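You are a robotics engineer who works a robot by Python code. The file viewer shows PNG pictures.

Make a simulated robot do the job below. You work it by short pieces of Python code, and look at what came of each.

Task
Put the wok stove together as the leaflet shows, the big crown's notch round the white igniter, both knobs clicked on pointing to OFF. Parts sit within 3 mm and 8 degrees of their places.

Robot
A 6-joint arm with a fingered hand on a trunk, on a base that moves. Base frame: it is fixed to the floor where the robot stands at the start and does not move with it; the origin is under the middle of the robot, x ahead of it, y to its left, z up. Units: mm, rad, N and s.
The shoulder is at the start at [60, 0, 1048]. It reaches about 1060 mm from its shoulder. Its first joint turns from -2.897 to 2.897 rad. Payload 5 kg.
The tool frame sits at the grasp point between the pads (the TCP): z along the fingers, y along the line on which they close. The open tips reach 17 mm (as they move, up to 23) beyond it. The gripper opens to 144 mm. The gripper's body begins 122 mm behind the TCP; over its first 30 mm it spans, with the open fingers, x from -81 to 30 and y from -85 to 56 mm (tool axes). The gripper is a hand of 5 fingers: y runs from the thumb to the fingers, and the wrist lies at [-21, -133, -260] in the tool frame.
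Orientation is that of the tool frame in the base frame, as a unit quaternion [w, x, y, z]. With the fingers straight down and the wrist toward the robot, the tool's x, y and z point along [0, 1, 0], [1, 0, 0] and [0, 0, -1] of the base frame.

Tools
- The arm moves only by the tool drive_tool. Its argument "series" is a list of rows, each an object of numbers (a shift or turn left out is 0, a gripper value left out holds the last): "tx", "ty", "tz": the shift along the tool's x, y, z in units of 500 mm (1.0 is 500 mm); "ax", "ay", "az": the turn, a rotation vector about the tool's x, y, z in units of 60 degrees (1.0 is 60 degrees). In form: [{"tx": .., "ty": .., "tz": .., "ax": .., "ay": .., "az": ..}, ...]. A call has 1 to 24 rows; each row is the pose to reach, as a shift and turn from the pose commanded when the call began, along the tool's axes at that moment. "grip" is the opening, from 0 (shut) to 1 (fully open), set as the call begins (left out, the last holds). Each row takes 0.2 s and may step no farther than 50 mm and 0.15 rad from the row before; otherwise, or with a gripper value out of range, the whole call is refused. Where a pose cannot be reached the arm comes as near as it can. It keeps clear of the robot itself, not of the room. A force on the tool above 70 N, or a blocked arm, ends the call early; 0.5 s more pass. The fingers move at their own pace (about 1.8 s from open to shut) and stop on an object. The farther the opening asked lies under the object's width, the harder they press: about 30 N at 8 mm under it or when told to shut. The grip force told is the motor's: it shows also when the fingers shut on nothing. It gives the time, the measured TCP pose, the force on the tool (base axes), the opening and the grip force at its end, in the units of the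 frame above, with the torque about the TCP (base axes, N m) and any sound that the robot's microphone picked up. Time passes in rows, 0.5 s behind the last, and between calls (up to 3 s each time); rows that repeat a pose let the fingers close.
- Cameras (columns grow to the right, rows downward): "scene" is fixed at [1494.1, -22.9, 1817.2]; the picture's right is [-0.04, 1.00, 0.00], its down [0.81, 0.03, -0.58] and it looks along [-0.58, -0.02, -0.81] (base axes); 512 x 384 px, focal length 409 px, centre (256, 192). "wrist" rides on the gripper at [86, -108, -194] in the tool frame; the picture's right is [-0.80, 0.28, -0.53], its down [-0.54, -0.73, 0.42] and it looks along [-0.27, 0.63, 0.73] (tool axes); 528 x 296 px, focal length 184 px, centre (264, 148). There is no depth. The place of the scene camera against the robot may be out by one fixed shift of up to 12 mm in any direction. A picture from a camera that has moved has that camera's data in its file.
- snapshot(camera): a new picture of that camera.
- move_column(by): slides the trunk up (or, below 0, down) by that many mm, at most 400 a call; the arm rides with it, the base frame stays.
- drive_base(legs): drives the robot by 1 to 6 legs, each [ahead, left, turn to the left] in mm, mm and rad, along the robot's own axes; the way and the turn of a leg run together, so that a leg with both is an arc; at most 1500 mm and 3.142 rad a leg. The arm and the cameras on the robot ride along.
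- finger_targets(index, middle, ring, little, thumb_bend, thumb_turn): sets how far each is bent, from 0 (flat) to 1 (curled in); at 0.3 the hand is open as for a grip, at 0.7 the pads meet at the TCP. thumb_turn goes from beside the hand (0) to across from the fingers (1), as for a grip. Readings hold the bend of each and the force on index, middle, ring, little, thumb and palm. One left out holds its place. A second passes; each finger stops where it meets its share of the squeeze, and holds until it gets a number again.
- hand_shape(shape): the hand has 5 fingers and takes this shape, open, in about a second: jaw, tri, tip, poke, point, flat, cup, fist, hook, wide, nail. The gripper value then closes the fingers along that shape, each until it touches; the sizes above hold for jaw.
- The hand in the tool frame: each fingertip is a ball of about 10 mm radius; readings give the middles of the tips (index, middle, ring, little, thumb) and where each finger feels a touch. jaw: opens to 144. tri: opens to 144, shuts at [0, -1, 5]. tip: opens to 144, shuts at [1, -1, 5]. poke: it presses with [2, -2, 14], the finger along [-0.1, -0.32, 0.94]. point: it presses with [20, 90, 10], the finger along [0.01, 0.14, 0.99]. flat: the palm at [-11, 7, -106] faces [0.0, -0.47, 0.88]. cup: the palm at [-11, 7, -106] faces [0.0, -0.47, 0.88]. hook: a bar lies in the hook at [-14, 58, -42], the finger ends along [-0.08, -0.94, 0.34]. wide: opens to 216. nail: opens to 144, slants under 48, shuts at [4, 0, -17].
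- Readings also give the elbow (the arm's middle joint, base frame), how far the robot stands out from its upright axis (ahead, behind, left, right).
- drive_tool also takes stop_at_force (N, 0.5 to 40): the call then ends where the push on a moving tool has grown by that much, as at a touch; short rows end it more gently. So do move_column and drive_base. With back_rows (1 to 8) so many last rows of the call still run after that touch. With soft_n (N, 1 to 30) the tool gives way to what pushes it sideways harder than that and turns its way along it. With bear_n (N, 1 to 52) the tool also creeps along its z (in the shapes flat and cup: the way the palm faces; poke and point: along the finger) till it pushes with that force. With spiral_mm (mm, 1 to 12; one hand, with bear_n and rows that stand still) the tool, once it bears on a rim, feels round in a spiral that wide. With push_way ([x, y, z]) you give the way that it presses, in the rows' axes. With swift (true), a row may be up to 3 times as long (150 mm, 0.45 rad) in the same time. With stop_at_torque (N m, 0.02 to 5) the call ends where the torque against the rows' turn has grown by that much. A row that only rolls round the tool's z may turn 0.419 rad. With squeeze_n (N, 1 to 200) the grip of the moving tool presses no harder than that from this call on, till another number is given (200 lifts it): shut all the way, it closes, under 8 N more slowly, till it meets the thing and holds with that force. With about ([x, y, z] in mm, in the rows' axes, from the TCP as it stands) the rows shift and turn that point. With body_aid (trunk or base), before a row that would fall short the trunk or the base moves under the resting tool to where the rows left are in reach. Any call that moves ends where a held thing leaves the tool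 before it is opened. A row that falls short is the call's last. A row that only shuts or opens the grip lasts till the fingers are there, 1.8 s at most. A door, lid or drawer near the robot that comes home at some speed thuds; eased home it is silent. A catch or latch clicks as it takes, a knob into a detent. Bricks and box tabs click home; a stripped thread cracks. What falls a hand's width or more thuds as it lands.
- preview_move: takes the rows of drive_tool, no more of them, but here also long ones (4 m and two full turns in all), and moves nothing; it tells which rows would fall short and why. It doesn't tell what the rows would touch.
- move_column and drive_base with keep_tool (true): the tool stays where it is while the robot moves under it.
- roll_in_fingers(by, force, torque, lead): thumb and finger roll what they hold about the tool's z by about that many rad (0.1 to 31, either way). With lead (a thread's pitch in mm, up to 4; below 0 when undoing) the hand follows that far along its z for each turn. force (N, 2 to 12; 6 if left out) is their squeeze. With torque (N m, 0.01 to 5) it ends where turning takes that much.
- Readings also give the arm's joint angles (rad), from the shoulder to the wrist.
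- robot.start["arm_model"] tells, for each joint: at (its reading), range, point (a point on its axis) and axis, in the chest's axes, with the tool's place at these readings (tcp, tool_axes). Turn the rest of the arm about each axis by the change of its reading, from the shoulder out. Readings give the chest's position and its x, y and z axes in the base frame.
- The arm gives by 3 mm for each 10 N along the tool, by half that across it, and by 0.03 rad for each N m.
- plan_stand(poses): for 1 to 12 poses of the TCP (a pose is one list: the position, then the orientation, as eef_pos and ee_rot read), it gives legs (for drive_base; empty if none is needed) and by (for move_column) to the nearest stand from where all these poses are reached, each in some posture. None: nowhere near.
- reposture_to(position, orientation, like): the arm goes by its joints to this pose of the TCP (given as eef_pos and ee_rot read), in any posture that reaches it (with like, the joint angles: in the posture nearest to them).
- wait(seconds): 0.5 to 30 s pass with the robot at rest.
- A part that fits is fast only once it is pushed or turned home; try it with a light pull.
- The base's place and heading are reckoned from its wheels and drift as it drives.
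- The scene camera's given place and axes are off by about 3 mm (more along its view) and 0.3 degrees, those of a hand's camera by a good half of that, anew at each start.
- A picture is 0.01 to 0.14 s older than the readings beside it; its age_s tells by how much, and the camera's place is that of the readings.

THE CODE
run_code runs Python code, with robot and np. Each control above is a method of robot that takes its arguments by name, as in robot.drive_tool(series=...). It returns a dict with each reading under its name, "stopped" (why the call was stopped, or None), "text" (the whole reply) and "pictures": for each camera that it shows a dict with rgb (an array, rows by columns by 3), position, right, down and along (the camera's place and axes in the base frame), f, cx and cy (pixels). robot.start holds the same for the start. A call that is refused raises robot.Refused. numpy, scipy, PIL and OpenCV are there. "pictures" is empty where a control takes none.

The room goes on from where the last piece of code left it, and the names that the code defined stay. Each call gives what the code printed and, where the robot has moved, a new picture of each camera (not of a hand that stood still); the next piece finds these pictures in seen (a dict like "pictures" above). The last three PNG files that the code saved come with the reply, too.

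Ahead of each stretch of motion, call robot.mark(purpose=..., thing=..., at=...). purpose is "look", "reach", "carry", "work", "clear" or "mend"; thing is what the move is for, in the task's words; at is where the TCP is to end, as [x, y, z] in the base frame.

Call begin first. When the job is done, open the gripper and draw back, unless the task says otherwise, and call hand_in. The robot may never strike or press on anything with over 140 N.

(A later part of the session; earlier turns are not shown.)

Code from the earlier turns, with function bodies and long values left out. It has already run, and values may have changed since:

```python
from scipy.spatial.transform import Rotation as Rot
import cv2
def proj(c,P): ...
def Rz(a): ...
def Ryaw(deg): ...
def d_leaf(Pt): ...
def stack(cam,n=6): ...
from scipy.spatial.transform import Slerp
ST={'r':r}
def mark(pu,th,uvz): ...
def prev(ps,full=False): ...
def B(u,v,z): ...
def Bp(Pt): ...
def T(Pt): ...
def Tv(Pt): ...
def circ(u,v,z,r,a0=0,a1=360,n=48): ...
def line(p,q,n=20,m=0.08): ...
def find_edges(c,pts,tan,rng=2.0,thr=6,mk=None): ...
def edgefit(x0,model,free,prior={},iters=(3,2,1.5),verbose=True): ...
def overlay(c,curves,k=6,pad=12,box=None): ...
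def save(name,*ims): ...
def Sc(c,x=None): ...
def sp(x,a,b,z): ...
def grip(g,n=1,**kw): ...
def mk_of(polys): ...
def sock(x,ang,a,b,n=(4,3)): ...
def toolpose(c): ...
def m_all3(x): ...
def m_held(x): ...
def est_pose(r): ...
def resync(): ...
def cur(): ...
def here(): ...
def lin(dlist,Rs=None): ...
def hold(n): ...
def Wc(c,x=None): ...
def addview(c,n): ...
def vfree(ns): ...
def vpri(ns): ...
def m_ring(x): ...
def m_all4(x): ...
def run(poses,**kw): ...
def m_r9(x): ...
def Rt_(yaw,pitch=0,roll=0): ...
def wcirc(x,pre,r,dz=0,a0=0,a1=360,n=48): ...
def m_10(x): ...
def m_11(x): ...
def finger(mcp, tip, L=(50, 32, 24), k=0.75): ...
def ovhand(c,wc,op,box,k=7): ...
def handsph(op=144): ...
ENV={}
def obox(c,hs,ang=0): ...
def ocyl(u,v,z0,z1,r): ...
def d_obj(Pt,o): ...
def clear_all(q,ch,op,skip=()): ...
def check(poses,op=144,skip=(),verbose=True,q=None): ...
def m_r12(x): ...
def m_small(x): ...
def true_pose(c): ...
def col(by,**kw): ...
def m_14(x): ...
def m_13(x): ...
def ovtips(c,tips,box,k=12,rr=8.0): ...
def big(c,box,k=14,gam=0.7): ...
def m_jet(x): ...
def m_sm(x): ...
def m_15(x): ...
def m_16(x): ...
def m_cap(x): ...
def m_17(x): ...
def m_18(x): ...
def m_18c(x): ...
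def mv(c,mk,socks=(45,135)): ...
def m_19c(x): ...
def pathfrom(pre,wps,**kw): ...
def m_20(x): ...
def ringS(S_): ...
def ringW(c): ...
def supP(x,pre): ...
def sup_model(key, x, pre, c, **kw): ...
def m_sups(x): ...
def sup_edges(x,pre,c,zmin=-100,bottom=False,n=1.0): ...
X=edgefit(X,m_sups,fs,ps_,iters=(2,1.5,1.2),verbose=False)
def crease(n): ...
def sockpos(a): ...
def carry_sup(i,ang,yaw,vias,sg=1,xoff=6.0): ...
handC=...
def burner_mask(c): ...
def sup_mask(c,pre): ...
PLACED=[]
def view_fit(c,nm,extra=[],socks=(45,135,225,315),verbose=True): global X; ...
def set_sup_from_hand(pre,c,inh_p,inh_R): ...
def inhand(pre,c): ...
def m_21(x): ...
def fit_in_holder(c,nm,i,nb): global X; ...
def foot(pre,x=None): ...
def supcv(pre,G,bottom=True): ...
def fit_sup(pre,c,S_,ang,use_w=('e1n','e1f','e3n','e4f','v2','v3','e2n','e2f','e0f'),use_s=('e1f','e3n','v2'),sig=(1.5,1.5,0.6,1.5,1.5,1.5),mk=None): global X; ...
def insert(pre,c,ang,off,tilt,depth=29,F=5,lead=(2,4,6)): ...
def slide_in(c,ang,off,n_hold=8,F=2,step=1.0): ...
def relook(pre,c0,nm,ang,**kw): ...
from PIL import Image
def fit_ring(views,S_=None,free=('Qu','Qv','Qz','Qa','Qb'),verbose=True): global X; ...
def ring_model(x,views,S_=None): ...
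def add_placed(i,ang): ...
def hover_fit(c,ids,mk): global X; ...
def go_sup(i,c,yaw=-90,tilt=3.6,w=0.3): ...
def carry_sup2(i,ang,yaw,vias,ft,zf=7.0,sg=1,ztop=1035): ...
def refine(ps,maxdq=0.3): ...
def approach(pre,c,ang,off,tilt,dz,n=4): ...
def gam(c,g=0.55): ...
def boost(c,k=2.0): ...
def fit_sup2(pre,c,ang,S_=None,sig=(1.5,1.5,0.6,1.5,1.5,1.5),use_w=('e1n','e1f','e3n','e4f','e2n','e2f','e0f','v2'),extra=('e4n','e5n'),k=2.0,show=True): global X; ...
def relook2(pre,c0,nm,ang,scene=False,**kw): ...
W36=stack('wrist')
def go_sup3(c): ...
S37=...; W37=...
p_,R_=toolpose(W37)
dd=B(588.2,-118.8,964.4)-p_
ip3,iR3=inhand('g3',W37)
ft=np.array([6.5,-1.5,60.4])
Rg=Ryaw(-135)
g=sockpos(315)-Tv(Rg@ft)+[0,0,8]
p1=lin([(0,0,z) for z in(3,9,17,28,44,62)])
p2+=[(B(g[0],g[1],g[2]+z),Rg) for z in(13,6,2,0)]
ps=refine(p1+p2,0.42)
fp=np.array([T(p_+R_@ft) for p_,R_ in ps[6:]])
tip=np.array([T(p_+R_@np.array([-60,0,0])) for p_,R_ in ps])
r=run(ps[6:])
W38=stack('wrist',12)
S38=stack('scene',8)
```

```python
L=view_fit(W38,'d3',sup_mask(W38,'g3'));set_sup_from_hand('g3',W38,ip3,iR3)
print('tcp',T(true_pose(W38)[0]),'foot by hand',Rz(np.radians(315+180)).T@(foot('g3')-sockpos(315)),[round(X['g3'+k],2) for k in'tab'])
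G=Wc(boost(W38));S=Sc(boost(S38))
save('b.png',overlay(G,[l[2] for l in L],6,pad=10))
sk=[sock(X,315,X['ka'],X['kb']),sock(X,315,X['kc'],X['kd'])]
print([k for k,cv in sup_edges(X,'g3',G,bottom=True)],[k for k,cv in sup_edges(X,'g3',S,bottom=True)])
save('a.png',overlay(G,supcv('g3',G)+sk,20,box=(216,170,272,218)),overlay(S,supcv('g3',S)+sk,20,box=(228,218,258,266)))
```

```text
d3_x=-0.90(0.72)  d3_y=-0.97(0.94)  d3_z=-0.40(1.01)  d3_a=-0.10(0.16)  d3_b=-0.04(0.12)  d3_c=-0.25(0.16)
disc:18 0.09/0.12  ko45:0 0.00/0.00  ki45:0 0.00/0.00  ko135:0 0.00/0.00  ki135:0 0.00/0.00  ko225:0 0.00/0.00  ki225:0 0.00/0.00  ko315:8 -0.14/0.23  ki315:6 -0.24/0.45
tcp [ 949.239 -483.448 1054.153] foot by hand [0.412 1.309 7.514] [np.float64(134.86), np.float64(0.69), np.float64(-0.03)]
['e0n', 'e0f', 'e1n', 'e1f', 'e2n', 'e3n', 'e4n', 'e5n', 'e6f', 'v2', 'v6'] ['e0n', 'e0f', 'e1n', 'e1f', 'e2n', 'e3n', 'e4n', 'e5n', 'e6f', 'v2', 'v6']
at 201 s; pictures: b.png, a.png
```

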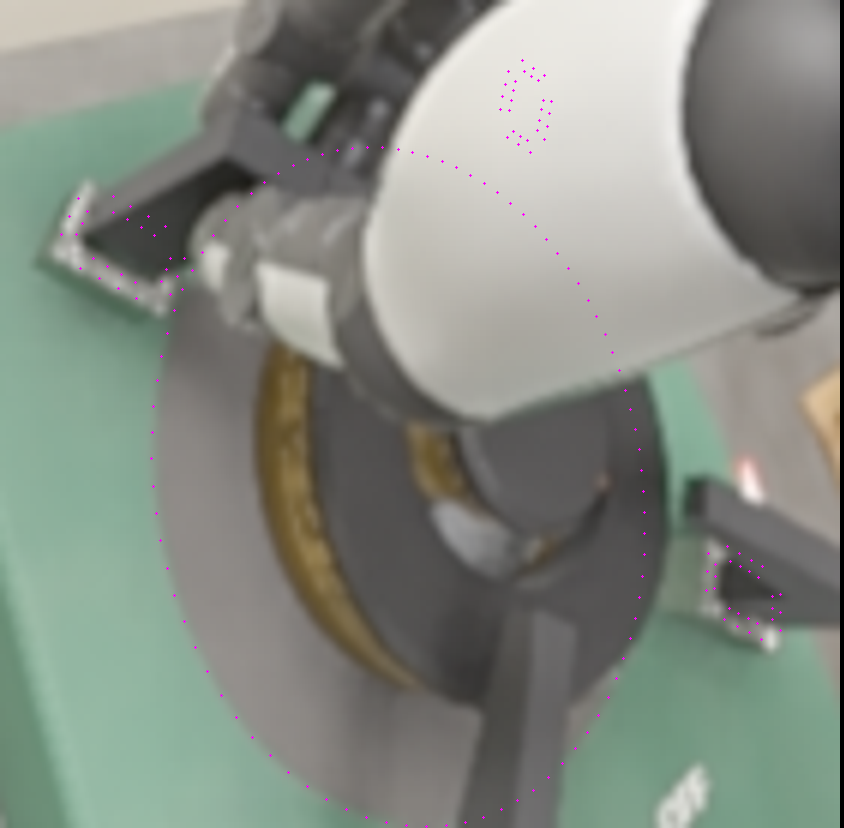

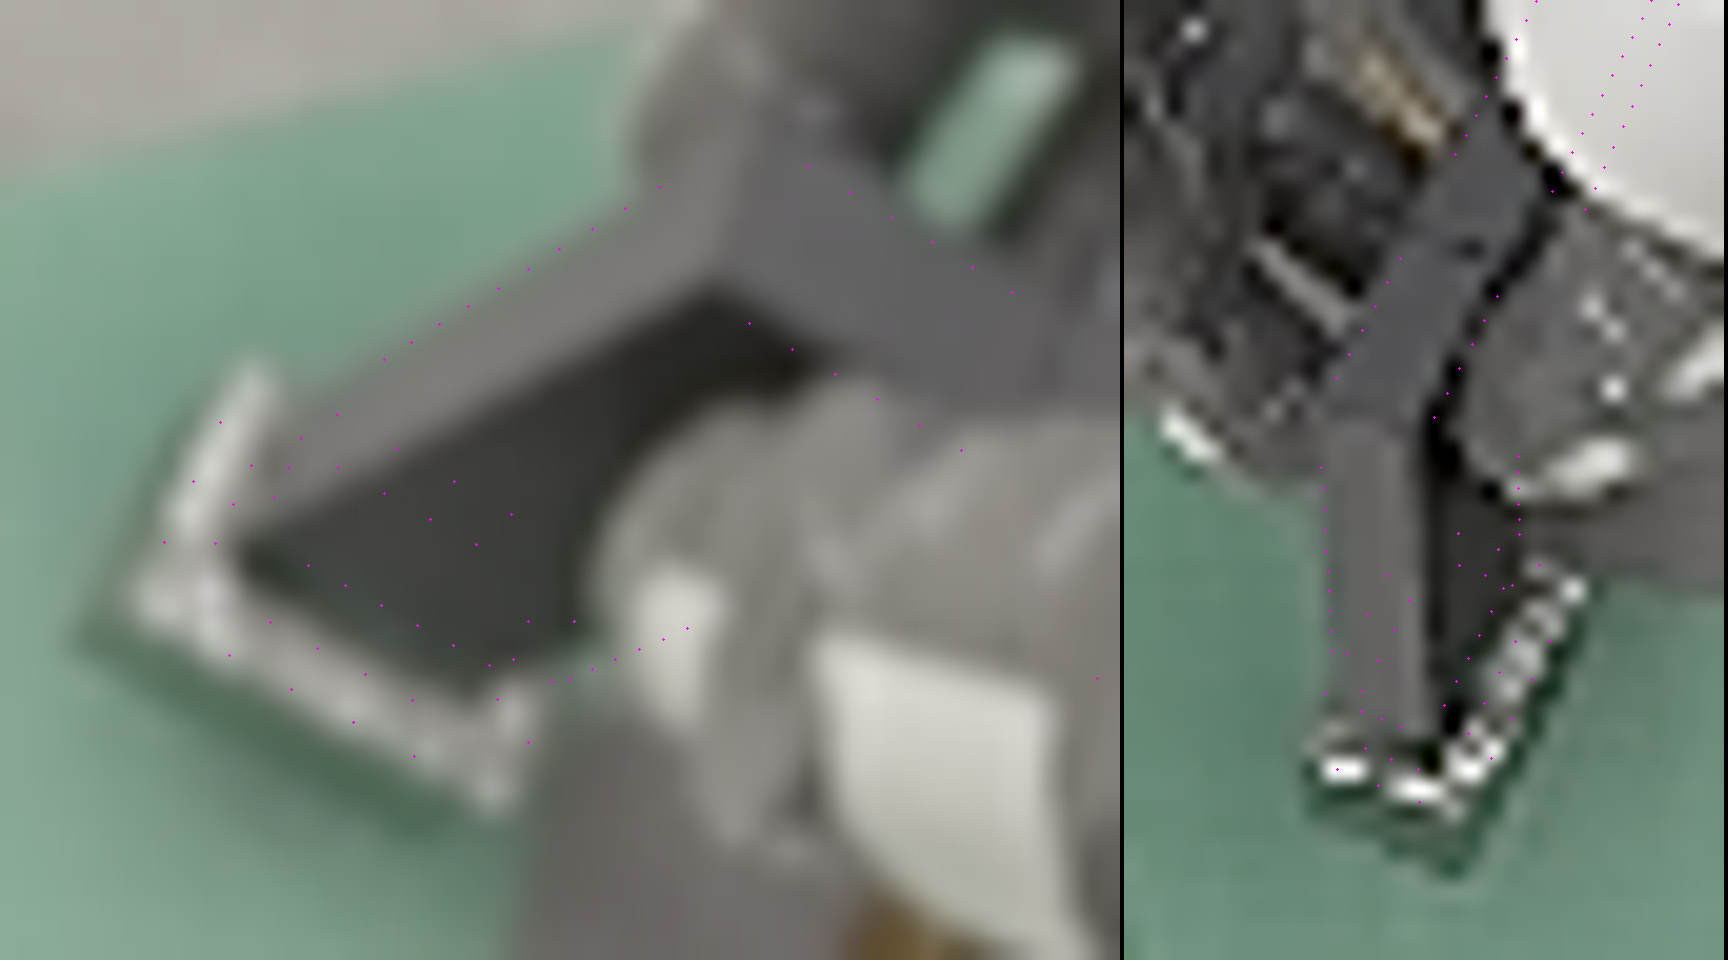

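```python
def fit_back(pre,c,S_,ang,sig=(1.2,1.2,0.5,1.0,1.5,1.5),show=True):
    global X
    cb=boost(c,2.0);sb=boost(S_,2.0) if S_ is not None else None
    def m(x):
        o,R=supP(x,pre);w=x['sw'];hp=x['spw']/2;H=x['sH'];L=[]
        for tag,G in(('w',Wc(cb,x)),)+((('s',Sc(sb,x)),) if sb is not None else ()):
            sy=1 if (R.T@(T(G['position'])-o))[1]>0 else -1
            f=lambda a,y,b:o+R@np.array([a,y*sy*w,b])
            if tag=='w':
                L+=[('w6f',G,line(f(-hp,-1,-50),f(-hp,-1,-16),10,0),None),('w6n',G,line(f(-hp,1,-60),f(-hp,1,-5),14,0),None),('w0n',G,line(f(-hp+2,1,0),f(-hp+8,1,0),3,0),None),('wv0',G,line(f(-hp,-.5,0),f(-hp,.6,0),3,0),None),('w0f',G,line(f(-hp+11,-1,0),f(-hp+14,-1,0),2,0),None)]
            else:
                L+=[('s6f',G,line(f(-hp,-1,-58),f(-hp,-1,-24),7,0),None),('s6n',G,line(f(-hp,1,-58),f(-hp,1,-24),7,0),None)]
        return L
    X=edgefit(X,m,[pre+k_ for k_ in'uvztab'],{pre+k_:(X[pre+k_],s) for k_,s in zip('uvztab',sig)},iters=(1.5,1.0,0.8))
    f=foot(pre);d=Rz(np.radians(ang+180)).T@(f-sockpos(ang));print('offset along/across/up',d)
    if show:
        sk=[sock(X,ang,X['ka'],X['kb']),sock(X,ang,X['kc'],X['kd'])];L=m(X)
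        ims=[overlay(Wc(cb),[l[2] for l in L if l[0][0]=='w']+sk+supcv(pre,Wc(cb)),20,box=(216,170,272,218))]
        if sb is not None:ims+=[overlay(Sc(sb),[l[2] for l in L if l[0][0]=='s']+sk,20,box=(228,218,258,266))]
        save('a.png',*ims)
    return d
set_sup_from_hand('g3',W38,ip3,iR3);d=fit_back('g3',W38,None,315,show=False)
set_sup_from_hand('g3',W38,ip3,iR3);d=fit_back('g3',W38,S38,315)
ip,iR=inhand('g3',W38);print('in hand',ip,'foot',ip+iR@[0,0,-66])
# local check of the scene camera on the empty socket in an earlier picture
Y=edgefit(X,lambda x:[('ko',Sc(S37,x),sock(x,315,x['ka'],x['kb']),None),('ki',Sc(S37,x),sock(x,315,x['kc'],x['kd']),None)],['bu','bv'],{},iters=(1.2,1.0))
```

```text
g3u=952.95(0.43)  g3v=-488.45(0.20)  g3z=1059.92(0.54)  g3t=136.12(0.84)  g3a=0.72(1.09)  g3b=0.14(0.76)
w6f:9 0.04/0.04  w6n:14 -0.04/0.04  w0n:3 0.03/0.07  wv0:3 -0.07/0.05  w0f:2 0.11/0.07
offset along/across/up [0.626 3.214 7.699]
g3u=953.49(0.57)  g3v=-488.33(0.22)  g3z=1060.43(0.90)  g3t=136.18(0.84)  g3a=-0.80(0.74)  g3b=1.27(0.59)
w6f:10 -0.01/0.06  w6n:14 0.01/0.07  w0n:3 0.03/0.06  wv0:3 -0.07/0.00  w0f:2 0.32/0.12  s6f:7 0.09/0.11  s6n:7 -0.21/0.08
offset along/across/up [-0.932  0.974  8.23 ]
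in hand [ 6.463  0.439 -6.269] foot [ 7.826 -0.753 59.706]
bu=875.78(0.26)  bv=-407.75(0.26)
ko:13 -0.08/0.26  ki:14 0.08/0.27
at 201 s; pictures: a.png
```

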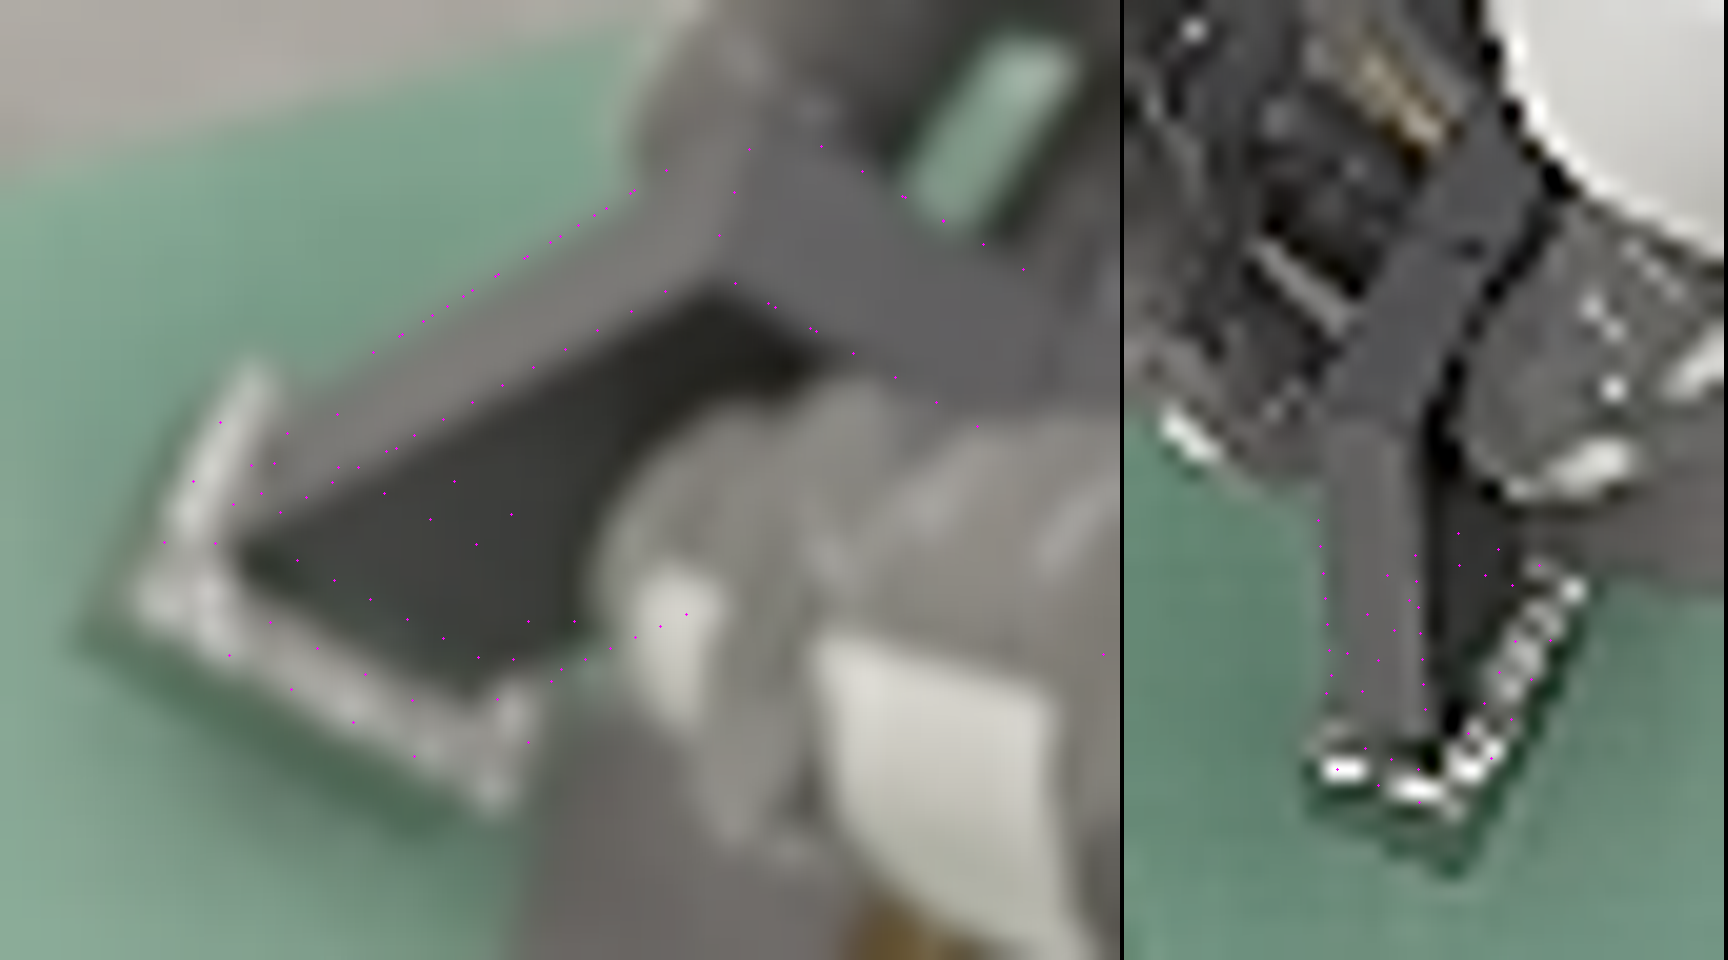

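```python
W38b=stack('wrist',30);W38b['nm']='d3'
def enh(c,box,lo,hi,k=30):
    f=np.clip((c['f32']-lo)/(hi-lo),0,1)*255
    return np.array(Image.fromarray(f.astype(np.uint8)).crop(box).resize(((box[2]-box[0])*k,(box[3]-box[1])*k),Image.BICUBIC))
box=(219,184,251,214);im=enh(W38b,box,10,60);im2=im.copy();G=Wc(W38b)
o,R=supP(X,'g3');w=X['sw'];hp=X['spw']/2
def pl(im,P,colr):
    uv=(proj(G,Bp(np.array(P)))-box[:2])*30;cv2.polylines(im,[uv.astype(np.int32)],True,colr,1)
pl(im2,[o+R@[a,b,-66] for a,b in((-hp,-w),(-hp,w),(hp,w),(hp,-w))],(255,0,255))
s_=sockpos(315);Rs=Rz(np.radians(315))
pl(im2,[s_+Rs@[a*X['kc'],b*X['kd'],0] for a,b in((-1,-1),(-1,1),(1,1),(1,-1))],(255,255,0))
pl(im2,[s_+Rs@[a*X['ka'],b*X['kb'],0] for a,b in((-1,-1),(-1,1),(1,1),(1,-1))],(255,255,0))
save('a.png',im,im2)
```

```text
at 201 s; pictures: a.png
```

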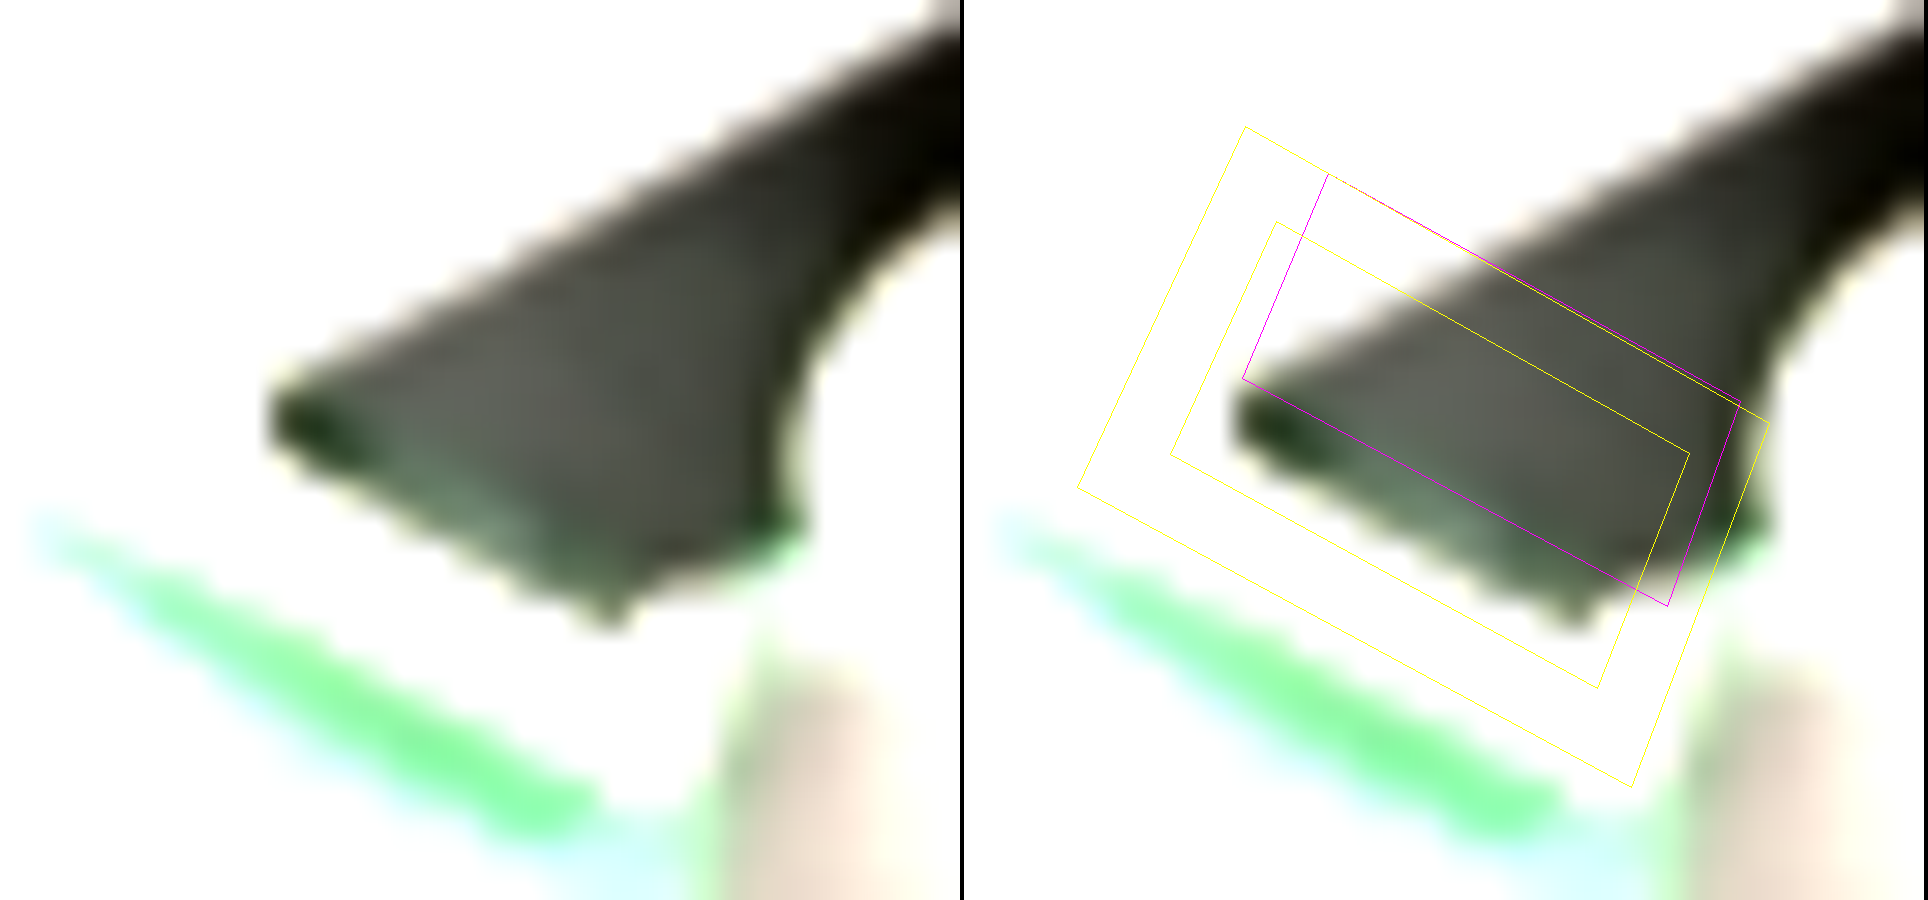

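```python
def chroma(c):
    f=c['f32'];gch=f[...,1]-0.5*(f[...,0]+f[...,2]);d=dict(c);v=np.clip(gch*14+60,0,255);v=255*(v/255)**(1/2.2)
    d['f32']=np.repeat(v[...,None],3,2).astype(np.float32);d['rgb']=d['f32'].astype(np.uint8);return d
def fit_back2(pre,c,S_,ang,sig=(1.2,1.2,0.5,1.0,1.5,1.5),show=True,e5=True,sshift=(0.26,-0.54)):
    global X
    cb=boost(c,2.0);cc=chroma(c);sb=boost(S_,2.0) if S_ is not None else None
    def m(x):
        o,R=supP(x,pre);w=x['sw'];hp=x['spw']/2;H=x['sH'];L=[]
        for tag,G in(('w',Wc(cb,x)),)+((('s',Sc(sb,x)),) if sb is not None else ()):
            sy=1 if (R.T@(T(G['position'])-o))[1]>0 else -1
            sh=np.array([*sshift,0]) if tag=='s' else 0
            f=lambda a,y,b:o+R@np.array([a,y*sy*w,b])+sh
            if tag=='w':
                L+=[('w6f',G,line(f(-hp,-1,-50),f(-hp,-1,-16),10,0),None),('w6n',G,line(f(-hp,1,-60),f(-hp,1,-5),14,0),None),('w0n',G,line(f(-hp+2,1,0),f(-hp+8,1,0),3,0),None),('wv0',G,line(f(-hp,-.5,0),f(-hp,.6,0),3,0),None),('w0f',G,line(f(-hp+11,-1,0),f(-hp+14,-1,0),2,0),None)]
                if e5:L+=[('w5n',Wc(cc,x),line(f(-hp+4,1,-H),f(hp-6,1,-H),8,0),None)]
            else:
                L+=[('s6f',G,line(f(-hp,-1,-58),f(-hp,-1,-24),5,0),None),('s6n',G,line(f(-hp,1,-58),f(-hp,1,-24),5,0),None)]
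        return L
    X=edgefit(X,m,[pre+k_ for k_ in'uvztab'],{pre+k_:(X[pre+k_],s) for k_,s in zip('uvztab',sig)},iters=(1.5,1.0,0.8))
    f=foot(pre);d=Rz(np.radians(ang+180)).T@(f-sockpos(ang));print('offset along/across/up',d)
    if show:save('a.png',overlay(Wc(cc),[l[2] for l in m(X) if l[0][0]=='w'],20,box=(216,170,272,218)))
    return d
set_sup_from_hand('g3',W38,ip3,iR3);X['g3v']-=1;X['g3u']-=0.3;d=fit_back2('g3',W38b,None,315,show=False)
set_sup_from_hand('g3',W38,ip3,iR3);X['g3v']-=1;X['g3u']-=0.3;d=fit_back2('g3',W38b,S38,315)
ip,iR=inhand('g3',W38);print('in hand',ip,'foot',ip+iR@[0,0,-66])
```

```text
g3u=953.12(0.41)  g3v=-488.43(0.19)  g3z=1059.93(0.55)  g3t=135.90(0.75)  g3a=-0.71(0.24)  g3b=1.05(0.31)
w6f:10 0.02/0.08  w6n:14 -0.03/0.06  w0n:3 -0.03/0.06  wv0:3 -0.04/0.06  w0f:2 0.31/0.12  w5n:8 -0.01/0.04
offset along/across/up [-0.506  1.414  7.727]
g3u=954.04(0.60)  g3v=-488.22(0.22)  g3z=1061.33(0.90)  g3t=136.13(0.77)  g3a=-0.51(0.26)  g3b=0.97(0.32)
w6f:10 -0.01/0.06  w6n:14 0.02/0.07  w0n:3 0.06/0.00  wv0:3 -0.08/0.06  w0f:2 0.19/0.12  w5n:8 0.02/0.07  s6f:5 -0.01/0.10  s6n:5 -0.34/0.08
offset along/across/up [-0.908  0.841  9.12 ]
in hand [ 6.773 -0.029 -7.171] foot [ 7.802 -0.883 58.816]
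at 201 s; pictures: a.png
```

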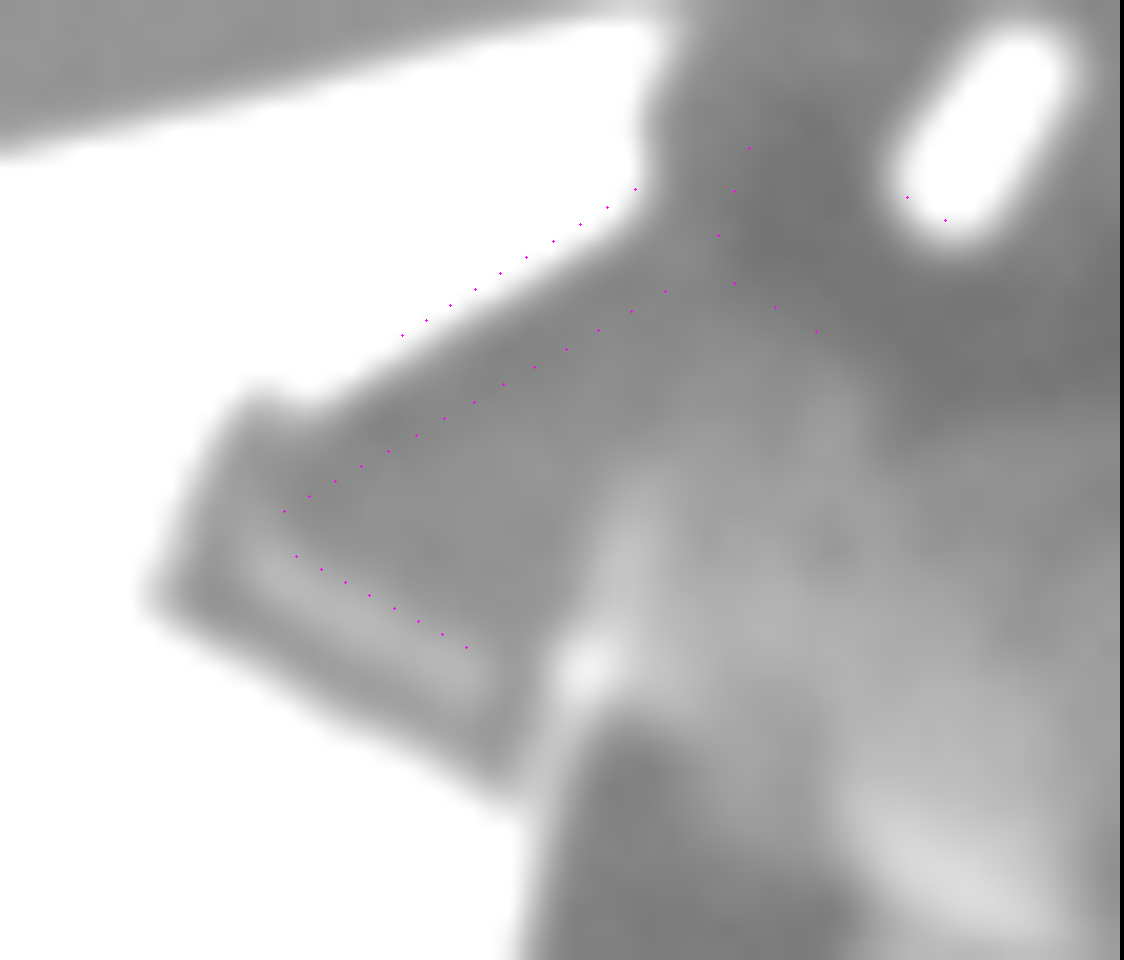

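```python
X.update(g3u=953.45,g3v=-488.35,g3z=1060.45,g3t=135.9,g3a=-0.63,g3b=1.02);ip,iR=inhand('g3',W38)
print(Rz(np.radians(315+180)).T@(foot('g3')-sockpos(315)))
mark('carry','pan support',(950,-483,1030))
r=approach('g3',W38,315,(-0.65,1.2),(-0.4,0.5,0.7),5.0,n=4)
W39=stack('wrist',24);S39=stack('scene',10);addview(W39,'d4');set_sup_from_hand('g3',W39,ip,iR);L=view_fit(W39,'d4',sup_mask(W39,'g3'));set_sup_from_hand('g3',W39,ip,iR)
print('tcp',T(true_pose(W39)[0]),'foot by hand',Rz(np.radians(315+180)).T@(foot('g3')-sockpos(315)),[round(X['g3'+k],2) for k in'tab'])
d=fit_back2('g3',W39,S39,315,sig=(0.8,0.8,0.4,0.5,0.5,0.5),show=False,e5=False)
G=Wc(boost(W39));S=Sc(boost(S39));sk=[sock(X,315,X['ka'],X['kb']),sock(X,315,X['kc'],X['kd'])]
save('a.png',overlay(G,supcv('g3',G)+sk,20,box=(216,170,272,218)),overlay(S,supcv('g3',S)+sk,20,box=(228,218,258,266)))
```

```text
[-0.647  1.22   8.242]
t 202.4 stop None uvz [ 950.6 -482.9 1049.5] yaw -135.4 z [-0.009  0.004 -1.   ] F(uvz) [-0.4 -0.2 -2.6] M [-0.01  0.02 -0.03] w 5.9 gf 20.2 trunk [-585.0, 5.0]
   ['touch: [[11.5, 6.2, 4.4], [-12.8, 6.2, 4.8], -, -, [0.9, -6.1, 5.5]]']
  cmd [ 950.4 -482.2 1049.2] cam-cmd [ 0.8 -0.1  0.2] [ 0.31 -0.16  0.42] read-cmd [ 0.3 -0.7  0.3]
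d4_x=-2.72(0.71)  d4_y=-1.22(1.03)  d4_z=0.02(0.95)  d4_a=-0.12(0.18)  d4_b=-0.02(0.12)  d4_c=-0.51(0.16)
disc:19 0.08/0.12  ko45:0 0.00/0.00  ki45:0 0.00/0.00  ko135:0 0.00/0.00  ki135:0 0.00/0.00  ko225:0 0.00/0.00  ki225:0 0.00/0.00  ko315:7 -0.07/0.11  ki315:7 -0.40/0.46
tcp [ 948.221 -482.219 1049.477] foot by hand [1.515 1.35  3.495] [np.float64(135.11), np.float64(-0.46), np.float64(0.47)]
g3u=952.89(0.55)  g3v=-486.47(0.19)  g3z=1056.56(0.87)  g3t=135.36(0.50)  g3a=-1.33(0.63)  g3b=0.93(0.48)
w6f:10 0.02/0.04  w6n:14 0.03/0.09  w0n:3 -0.00/0.06  wv0:3 0.02/0.06  w0f:2 0.34/0.12  s6f:5 -0.16/0.12  s6n:5 -0.34/0.17
offset along/across/up [ 1.181 -0.5    4.36 ]
at 202 s; pictures: scene, wrist, a.png
```

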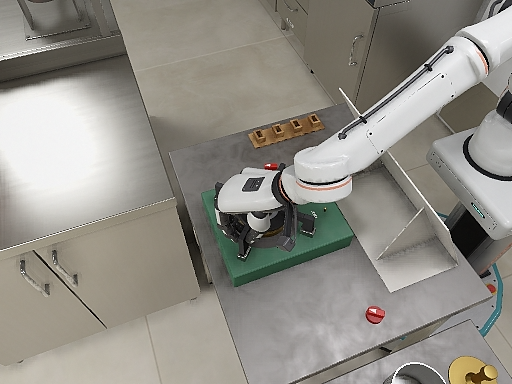

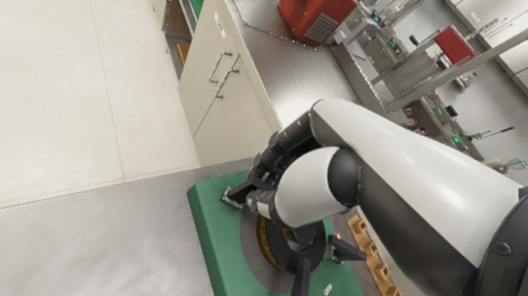

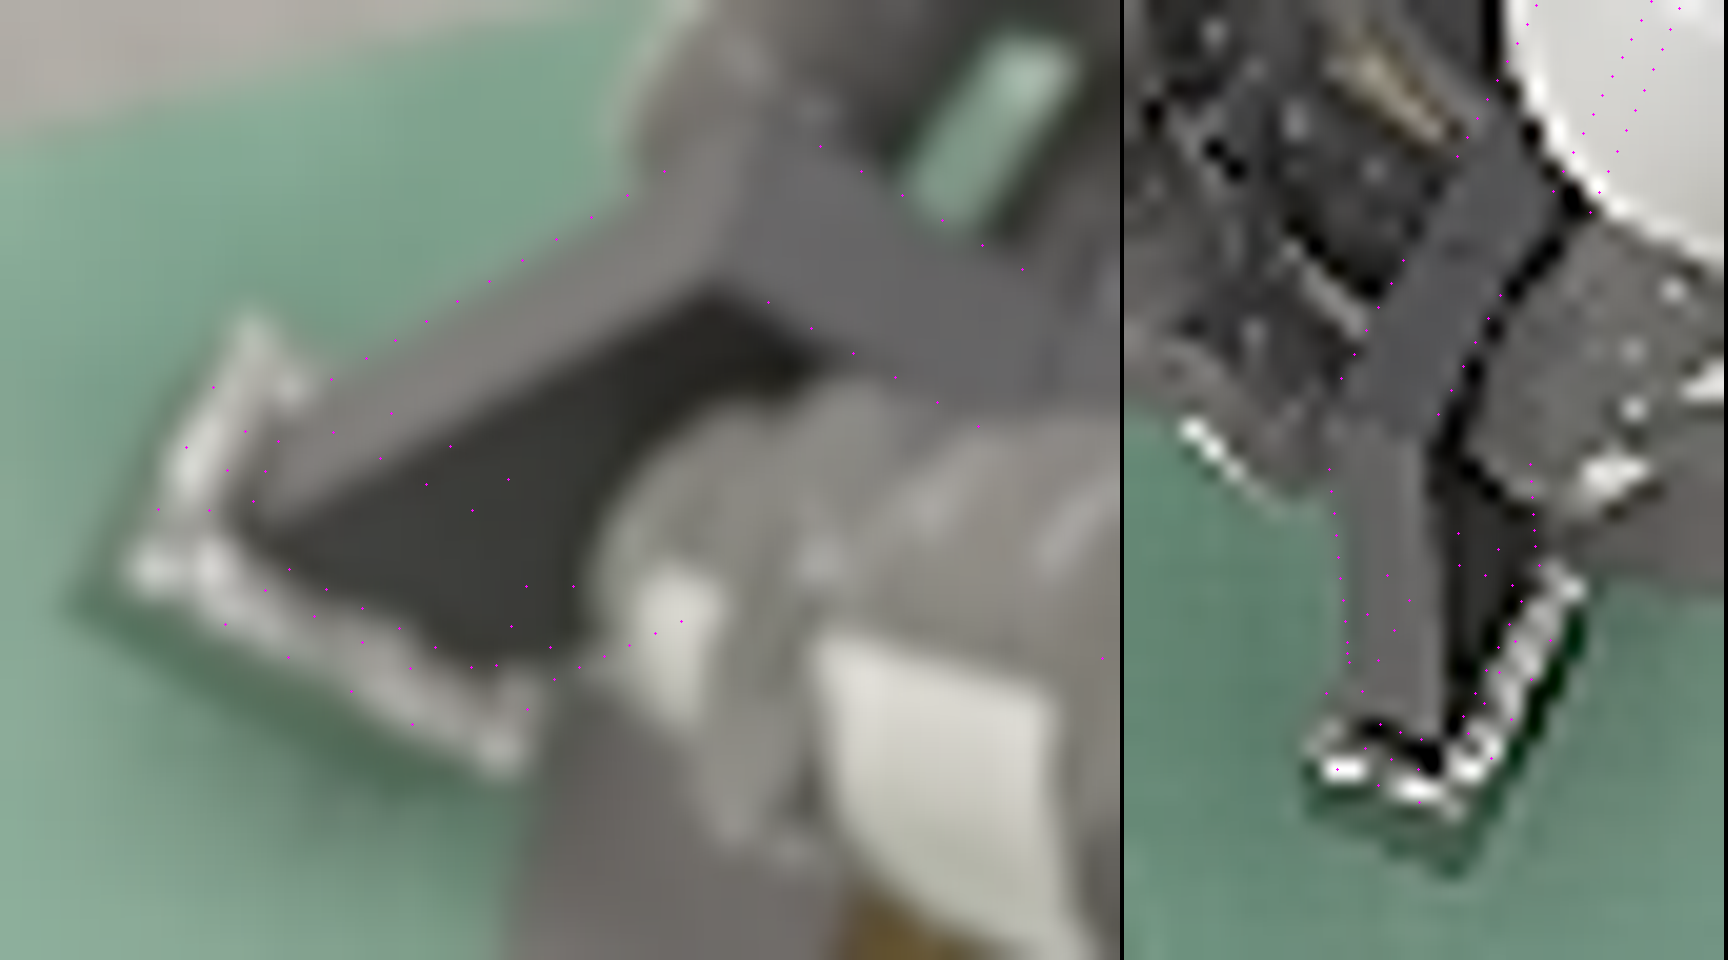

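```python
def track(c0,c1,curves,mk0,mk1,rng=(3,1.5,1.0),verbose=True):
    """edges found in c0 are put back on their planes, then c1 is fitted to them"""
    global X
    G0=Wc(c0);M=[]
    for nm,(P,t),m0 in curves:
        e,n,ok=find_edges(G0,P,t,rng=1.5,mk=mk0 if m0 else None)
        if ok.sum()==0:continue
        C=T(G0['position']);Q=[]
        for uv,p in zip(e[ok],P[ok]):
            d=Tv(np.array(G0['along'])+np.array(G0['right'])*(uv[0]-G0['cx'])/G0['f']+np.array(G0['down'])*(uv[1]-G0['cy'])/G0['f']);Q.append(C+d*(p[2]-C[2])/d[2])
        M.append((nm,(np.array(Q),t[ok]),m0))
    n1=c1['nm']
    X=edgefit(X,lambda x:[(nm,Wc(c1,x),cv,mk1 if m0 else None) for nm,cv,m0 in M],vfree([n1]),{n1+'_'+k:(0,1.5 if k in'xyz' else 0.15) for k in'xyzabc'},iters=rng,verbose=verbose)
    return M
def stove_curves():
    hw,vb,vf,z=X['hw'],X['vb'],X['vf'],X['bz'];s_=sockpos(315);Rs=Rz(np.radians(315));q=lambda a,b:s_+Rs@[a*X['ka'],b*X['kb'],0]
    return [('disc',circ(X['bu'],X['bv'],z,X['rd'],n=120),1),('eu',line(sp(X,hw-1,vb,z),sp(X,hw-1,vb+130,z),20,.08),0),('eb',line(sp(X,hw,vb+10,900.5),sp(X,hw,vb+150,900.5),20,.08),0),('ev',line(sp(X,hw-8,vb,z),sp(X,hw-75,vb,z),12,.05),0),
     ('kn',line(q(-1,1),q(1,1),7,.15),0),('kb',line(q(1,-1),q(1,1),5,.2),0),('cr',circ(875.5,-407.3,975,60.1,-35,25,14),0)]
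for k in'xyzabc':X['d4_'+k]=X['d3_'+k]*0.5
mk0=mk_of([handC,burner_mask(W38)]+[m for n in PLACED+['g3'] for m in sup_mask(W38,n)])-1
M=track(W38b,W39,stove_curves(),mk0,mk0)
set_sup_from_hand('g3',W39,ip,iR)
print('tcp',T(true_pose(W39)[0]),'foot by hand',Rz(np.radians(315+180)).T@(foot('g3')-sockpos(315)),[round(X['g3'+k],2) for k in'tab'])
save('a.png',overlay(Wc(W39),[m[1] for m in M],7,pad=10))
d=fit_back2('g3',W39,S39,315,sig=(0.8,0.8,0.4,0.5,0.5,0.5),show=False,e5=False)
```

```text
d4_x=-2.03(0.77)  d4_y=-0.12(0.76)  d4_z=1.13(0.77)  d4_a=-0.04(0.14)  d4_b=0.06(0.15)  d4_c=-0.16(0.12)
disc:25 0.03/0.08  eu:1 -0.65/0.00  ev:9 -0.01/0.27  kn:7 -0.03/0.26  kb:5 -0.02/0.12  cr:12 -0.04/0.09
tcp [ 949.306 -481.508 1050.59 ] foot by hand [ 1.351 -0.006  4.597] [np.float64(135.47), np.float64(-0.5), np.float64(0.37)]
g3u=953.59(0.38)  g3v=-486.34(0.16)  g3z=1057.30(0.58)  g3t=135.70(0.49)  g3a=-0.87(0.43)  g3b=0.58(0.35)
w6f:10 0.02/0.00  w6n:14 0.02/0.08  w0n:3 -0.00/0.06  wv0:3 -0.00/0.06  w0f:2 0.32/0.13  s6f:5 -0.07/0.09  s6n:5 -0.24/0.14
offset along/across/up [ 1.179 -0.566  5.089]
at 202 s; pictures: a.png
```

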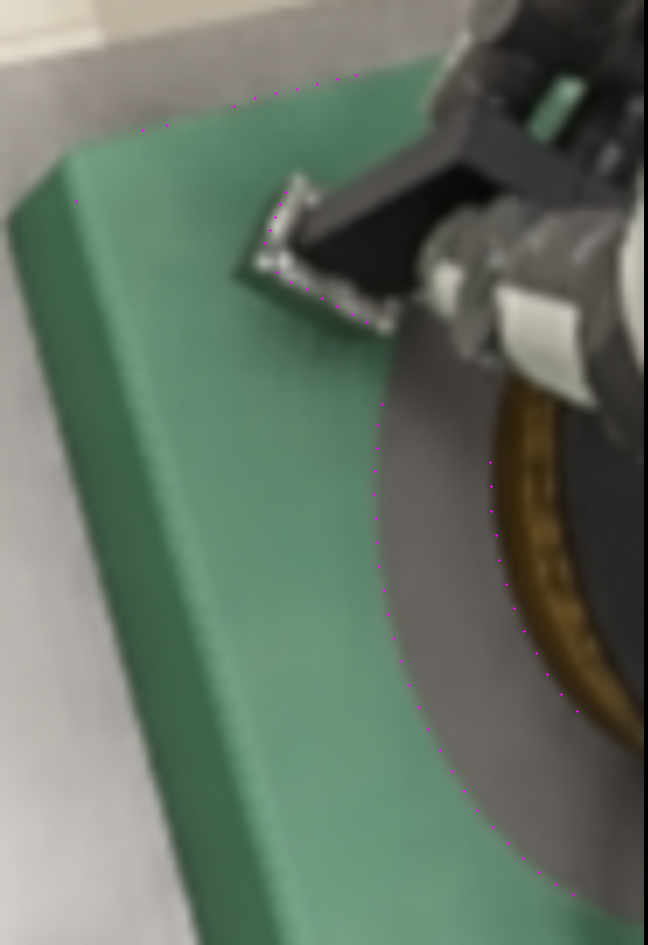

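```python
set_sup_from_hand('g3',W39,ip,iR)
r=insert('g3',W39,315,(1.2,-0.2),(-0.3,0,0.3),depth=25,F=6,lead=(0.5,1.0,1.8,3))
```

```text
t 204.5 stop stopped in row 8: the force on the tool changed by as much as was asked; the commanded pose now lies on the row's line, as far along as the tool got uvz [ 952.8 -484.2 1044.2] yaw -136.0 z [-0.014 -0.002 -1.   ] F(uvz) [-0.6 -0.1  0. ] M [-0.01  0.02  0.  ] w 6.0 gf 19.2 trunk [-585.0, 5.0]
   ['touch: [[12.5, 6.1, 5.3], [-12.6, 6.3, 4.9], -, -, [0.2, -5.7, 4.2]]', "stopped in row 8: the force on the tool changed by as much as was asked; the commanded pose now lies on the row's line, as far along as the tool got"]
  cmd [ 950.3 -482.3 1025.6] cam-cmd [ 1.4 -0.8 19.3] [-0.32 -0.02 -0.14] read-cmd [ 2.5 -1.9 18.6]
[[11.7, 13.8, 5.2], [-13.0, 12.7, 4.9], [-35.6, -7.9, -93.0], [-52.2, -7.2, -100.1], [0.0, -14.5, 3.7]] [10.3, 9.7, 0.0, 0.0, 19.9, 0.0] went down 5.9
at 204 s; pictures: scene, wrist
```

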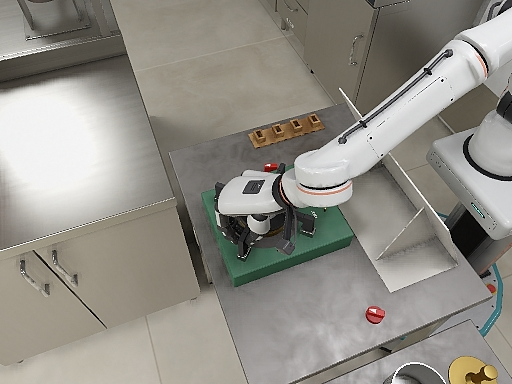

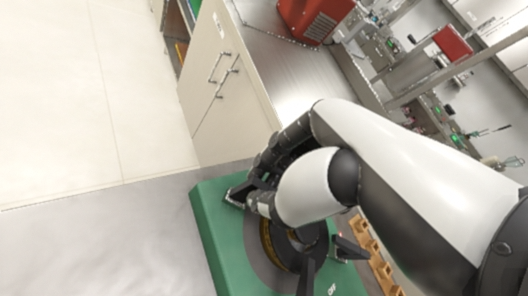

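```python
W40=stack('wrist',24);S40=stack('scene',12);addview(W40,'d5')
M=track(W38b,W40,stove_curves(),mk0,mk0)
set_sup_from_hand('g3',W40,ip,iR)
print('tcp',T(true_pose(W40)[0]),'foot by hand',Rz(np.radians(315+180)).T@(foot('g3')-sockpos(315)),[round(X['g3'+k],2) for k in'tab'])
d=fit_back2('g3',W40,S40,315,sig=(0.8,0.8,0.4,0.5,0.8,0.8),show=False,e5=False)
G=Wc(boost(W40));S=Sc(boost(S40))
def cr(c,box,k): return np.array(Image.fromarray(boost(c)['rgb']).crop(box).resize(((box[2]-box[0])*k,(box[3]-box[1])*k),Image.BICUBIC))
save('a.png',overlay(G,supcv('g3',G)+sk,20,box=(216,170,272,218)),overlay(S,supcv('g3',S)+sk,20,box=(228,218,258,266)))
save('b.png',cr(W39,(218,182,252,214),28),cr(W40,(218,182,252,214),28))
save('c.png',cr(S37,(232,238,256,264),20),cr(S38,(232,238,256,264),20),cr(S39,(232,238,256,264),20),cr(S40,(232,238,256,264),20))
```

```text
d5_x=-0.74(0.68)  d5_y=0.00(0.76)  d5_z=1.35(0.78)  d5_a=-0.05(0.14)  d5_b=0.04(0.14)  d5_c=-0.15(0.11)
disc:25 0.03/0.12  eu:1 -0.36/0.00  ev:7 -0.02/0.33  kn:7 -0.00/0.10  kb:5 -0.03/0.09  cr:12 -0.05/0.10
tcp [ 950.956 -482.757 1046.276] foot by hand [-0.931  0.376  0.313] [np.float64(134.89), np.float64(0.07), np.float64(0.6)]
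g3u=955.07(0.30)  g3v=-487.45(0.17)  g3z=1052.68(0.39)  g3t=135.27(0.56)  g3a=-0.12(0.52)  g3b=1.07(0.44)
w6f:10 0.03/0.07  w6n:13 -0.03/0.10  w0n:3 -0.03/0.06  wv0:3 -0.05/0.00  w0f:2 0.28/0.13  s6f:5 -0.01/0.19  s6n:4 -0.11/0.09
offset along/across/up [-1.226  0.035  0.467]
at 204 s; pictures: a.png, b.png, c.png
```

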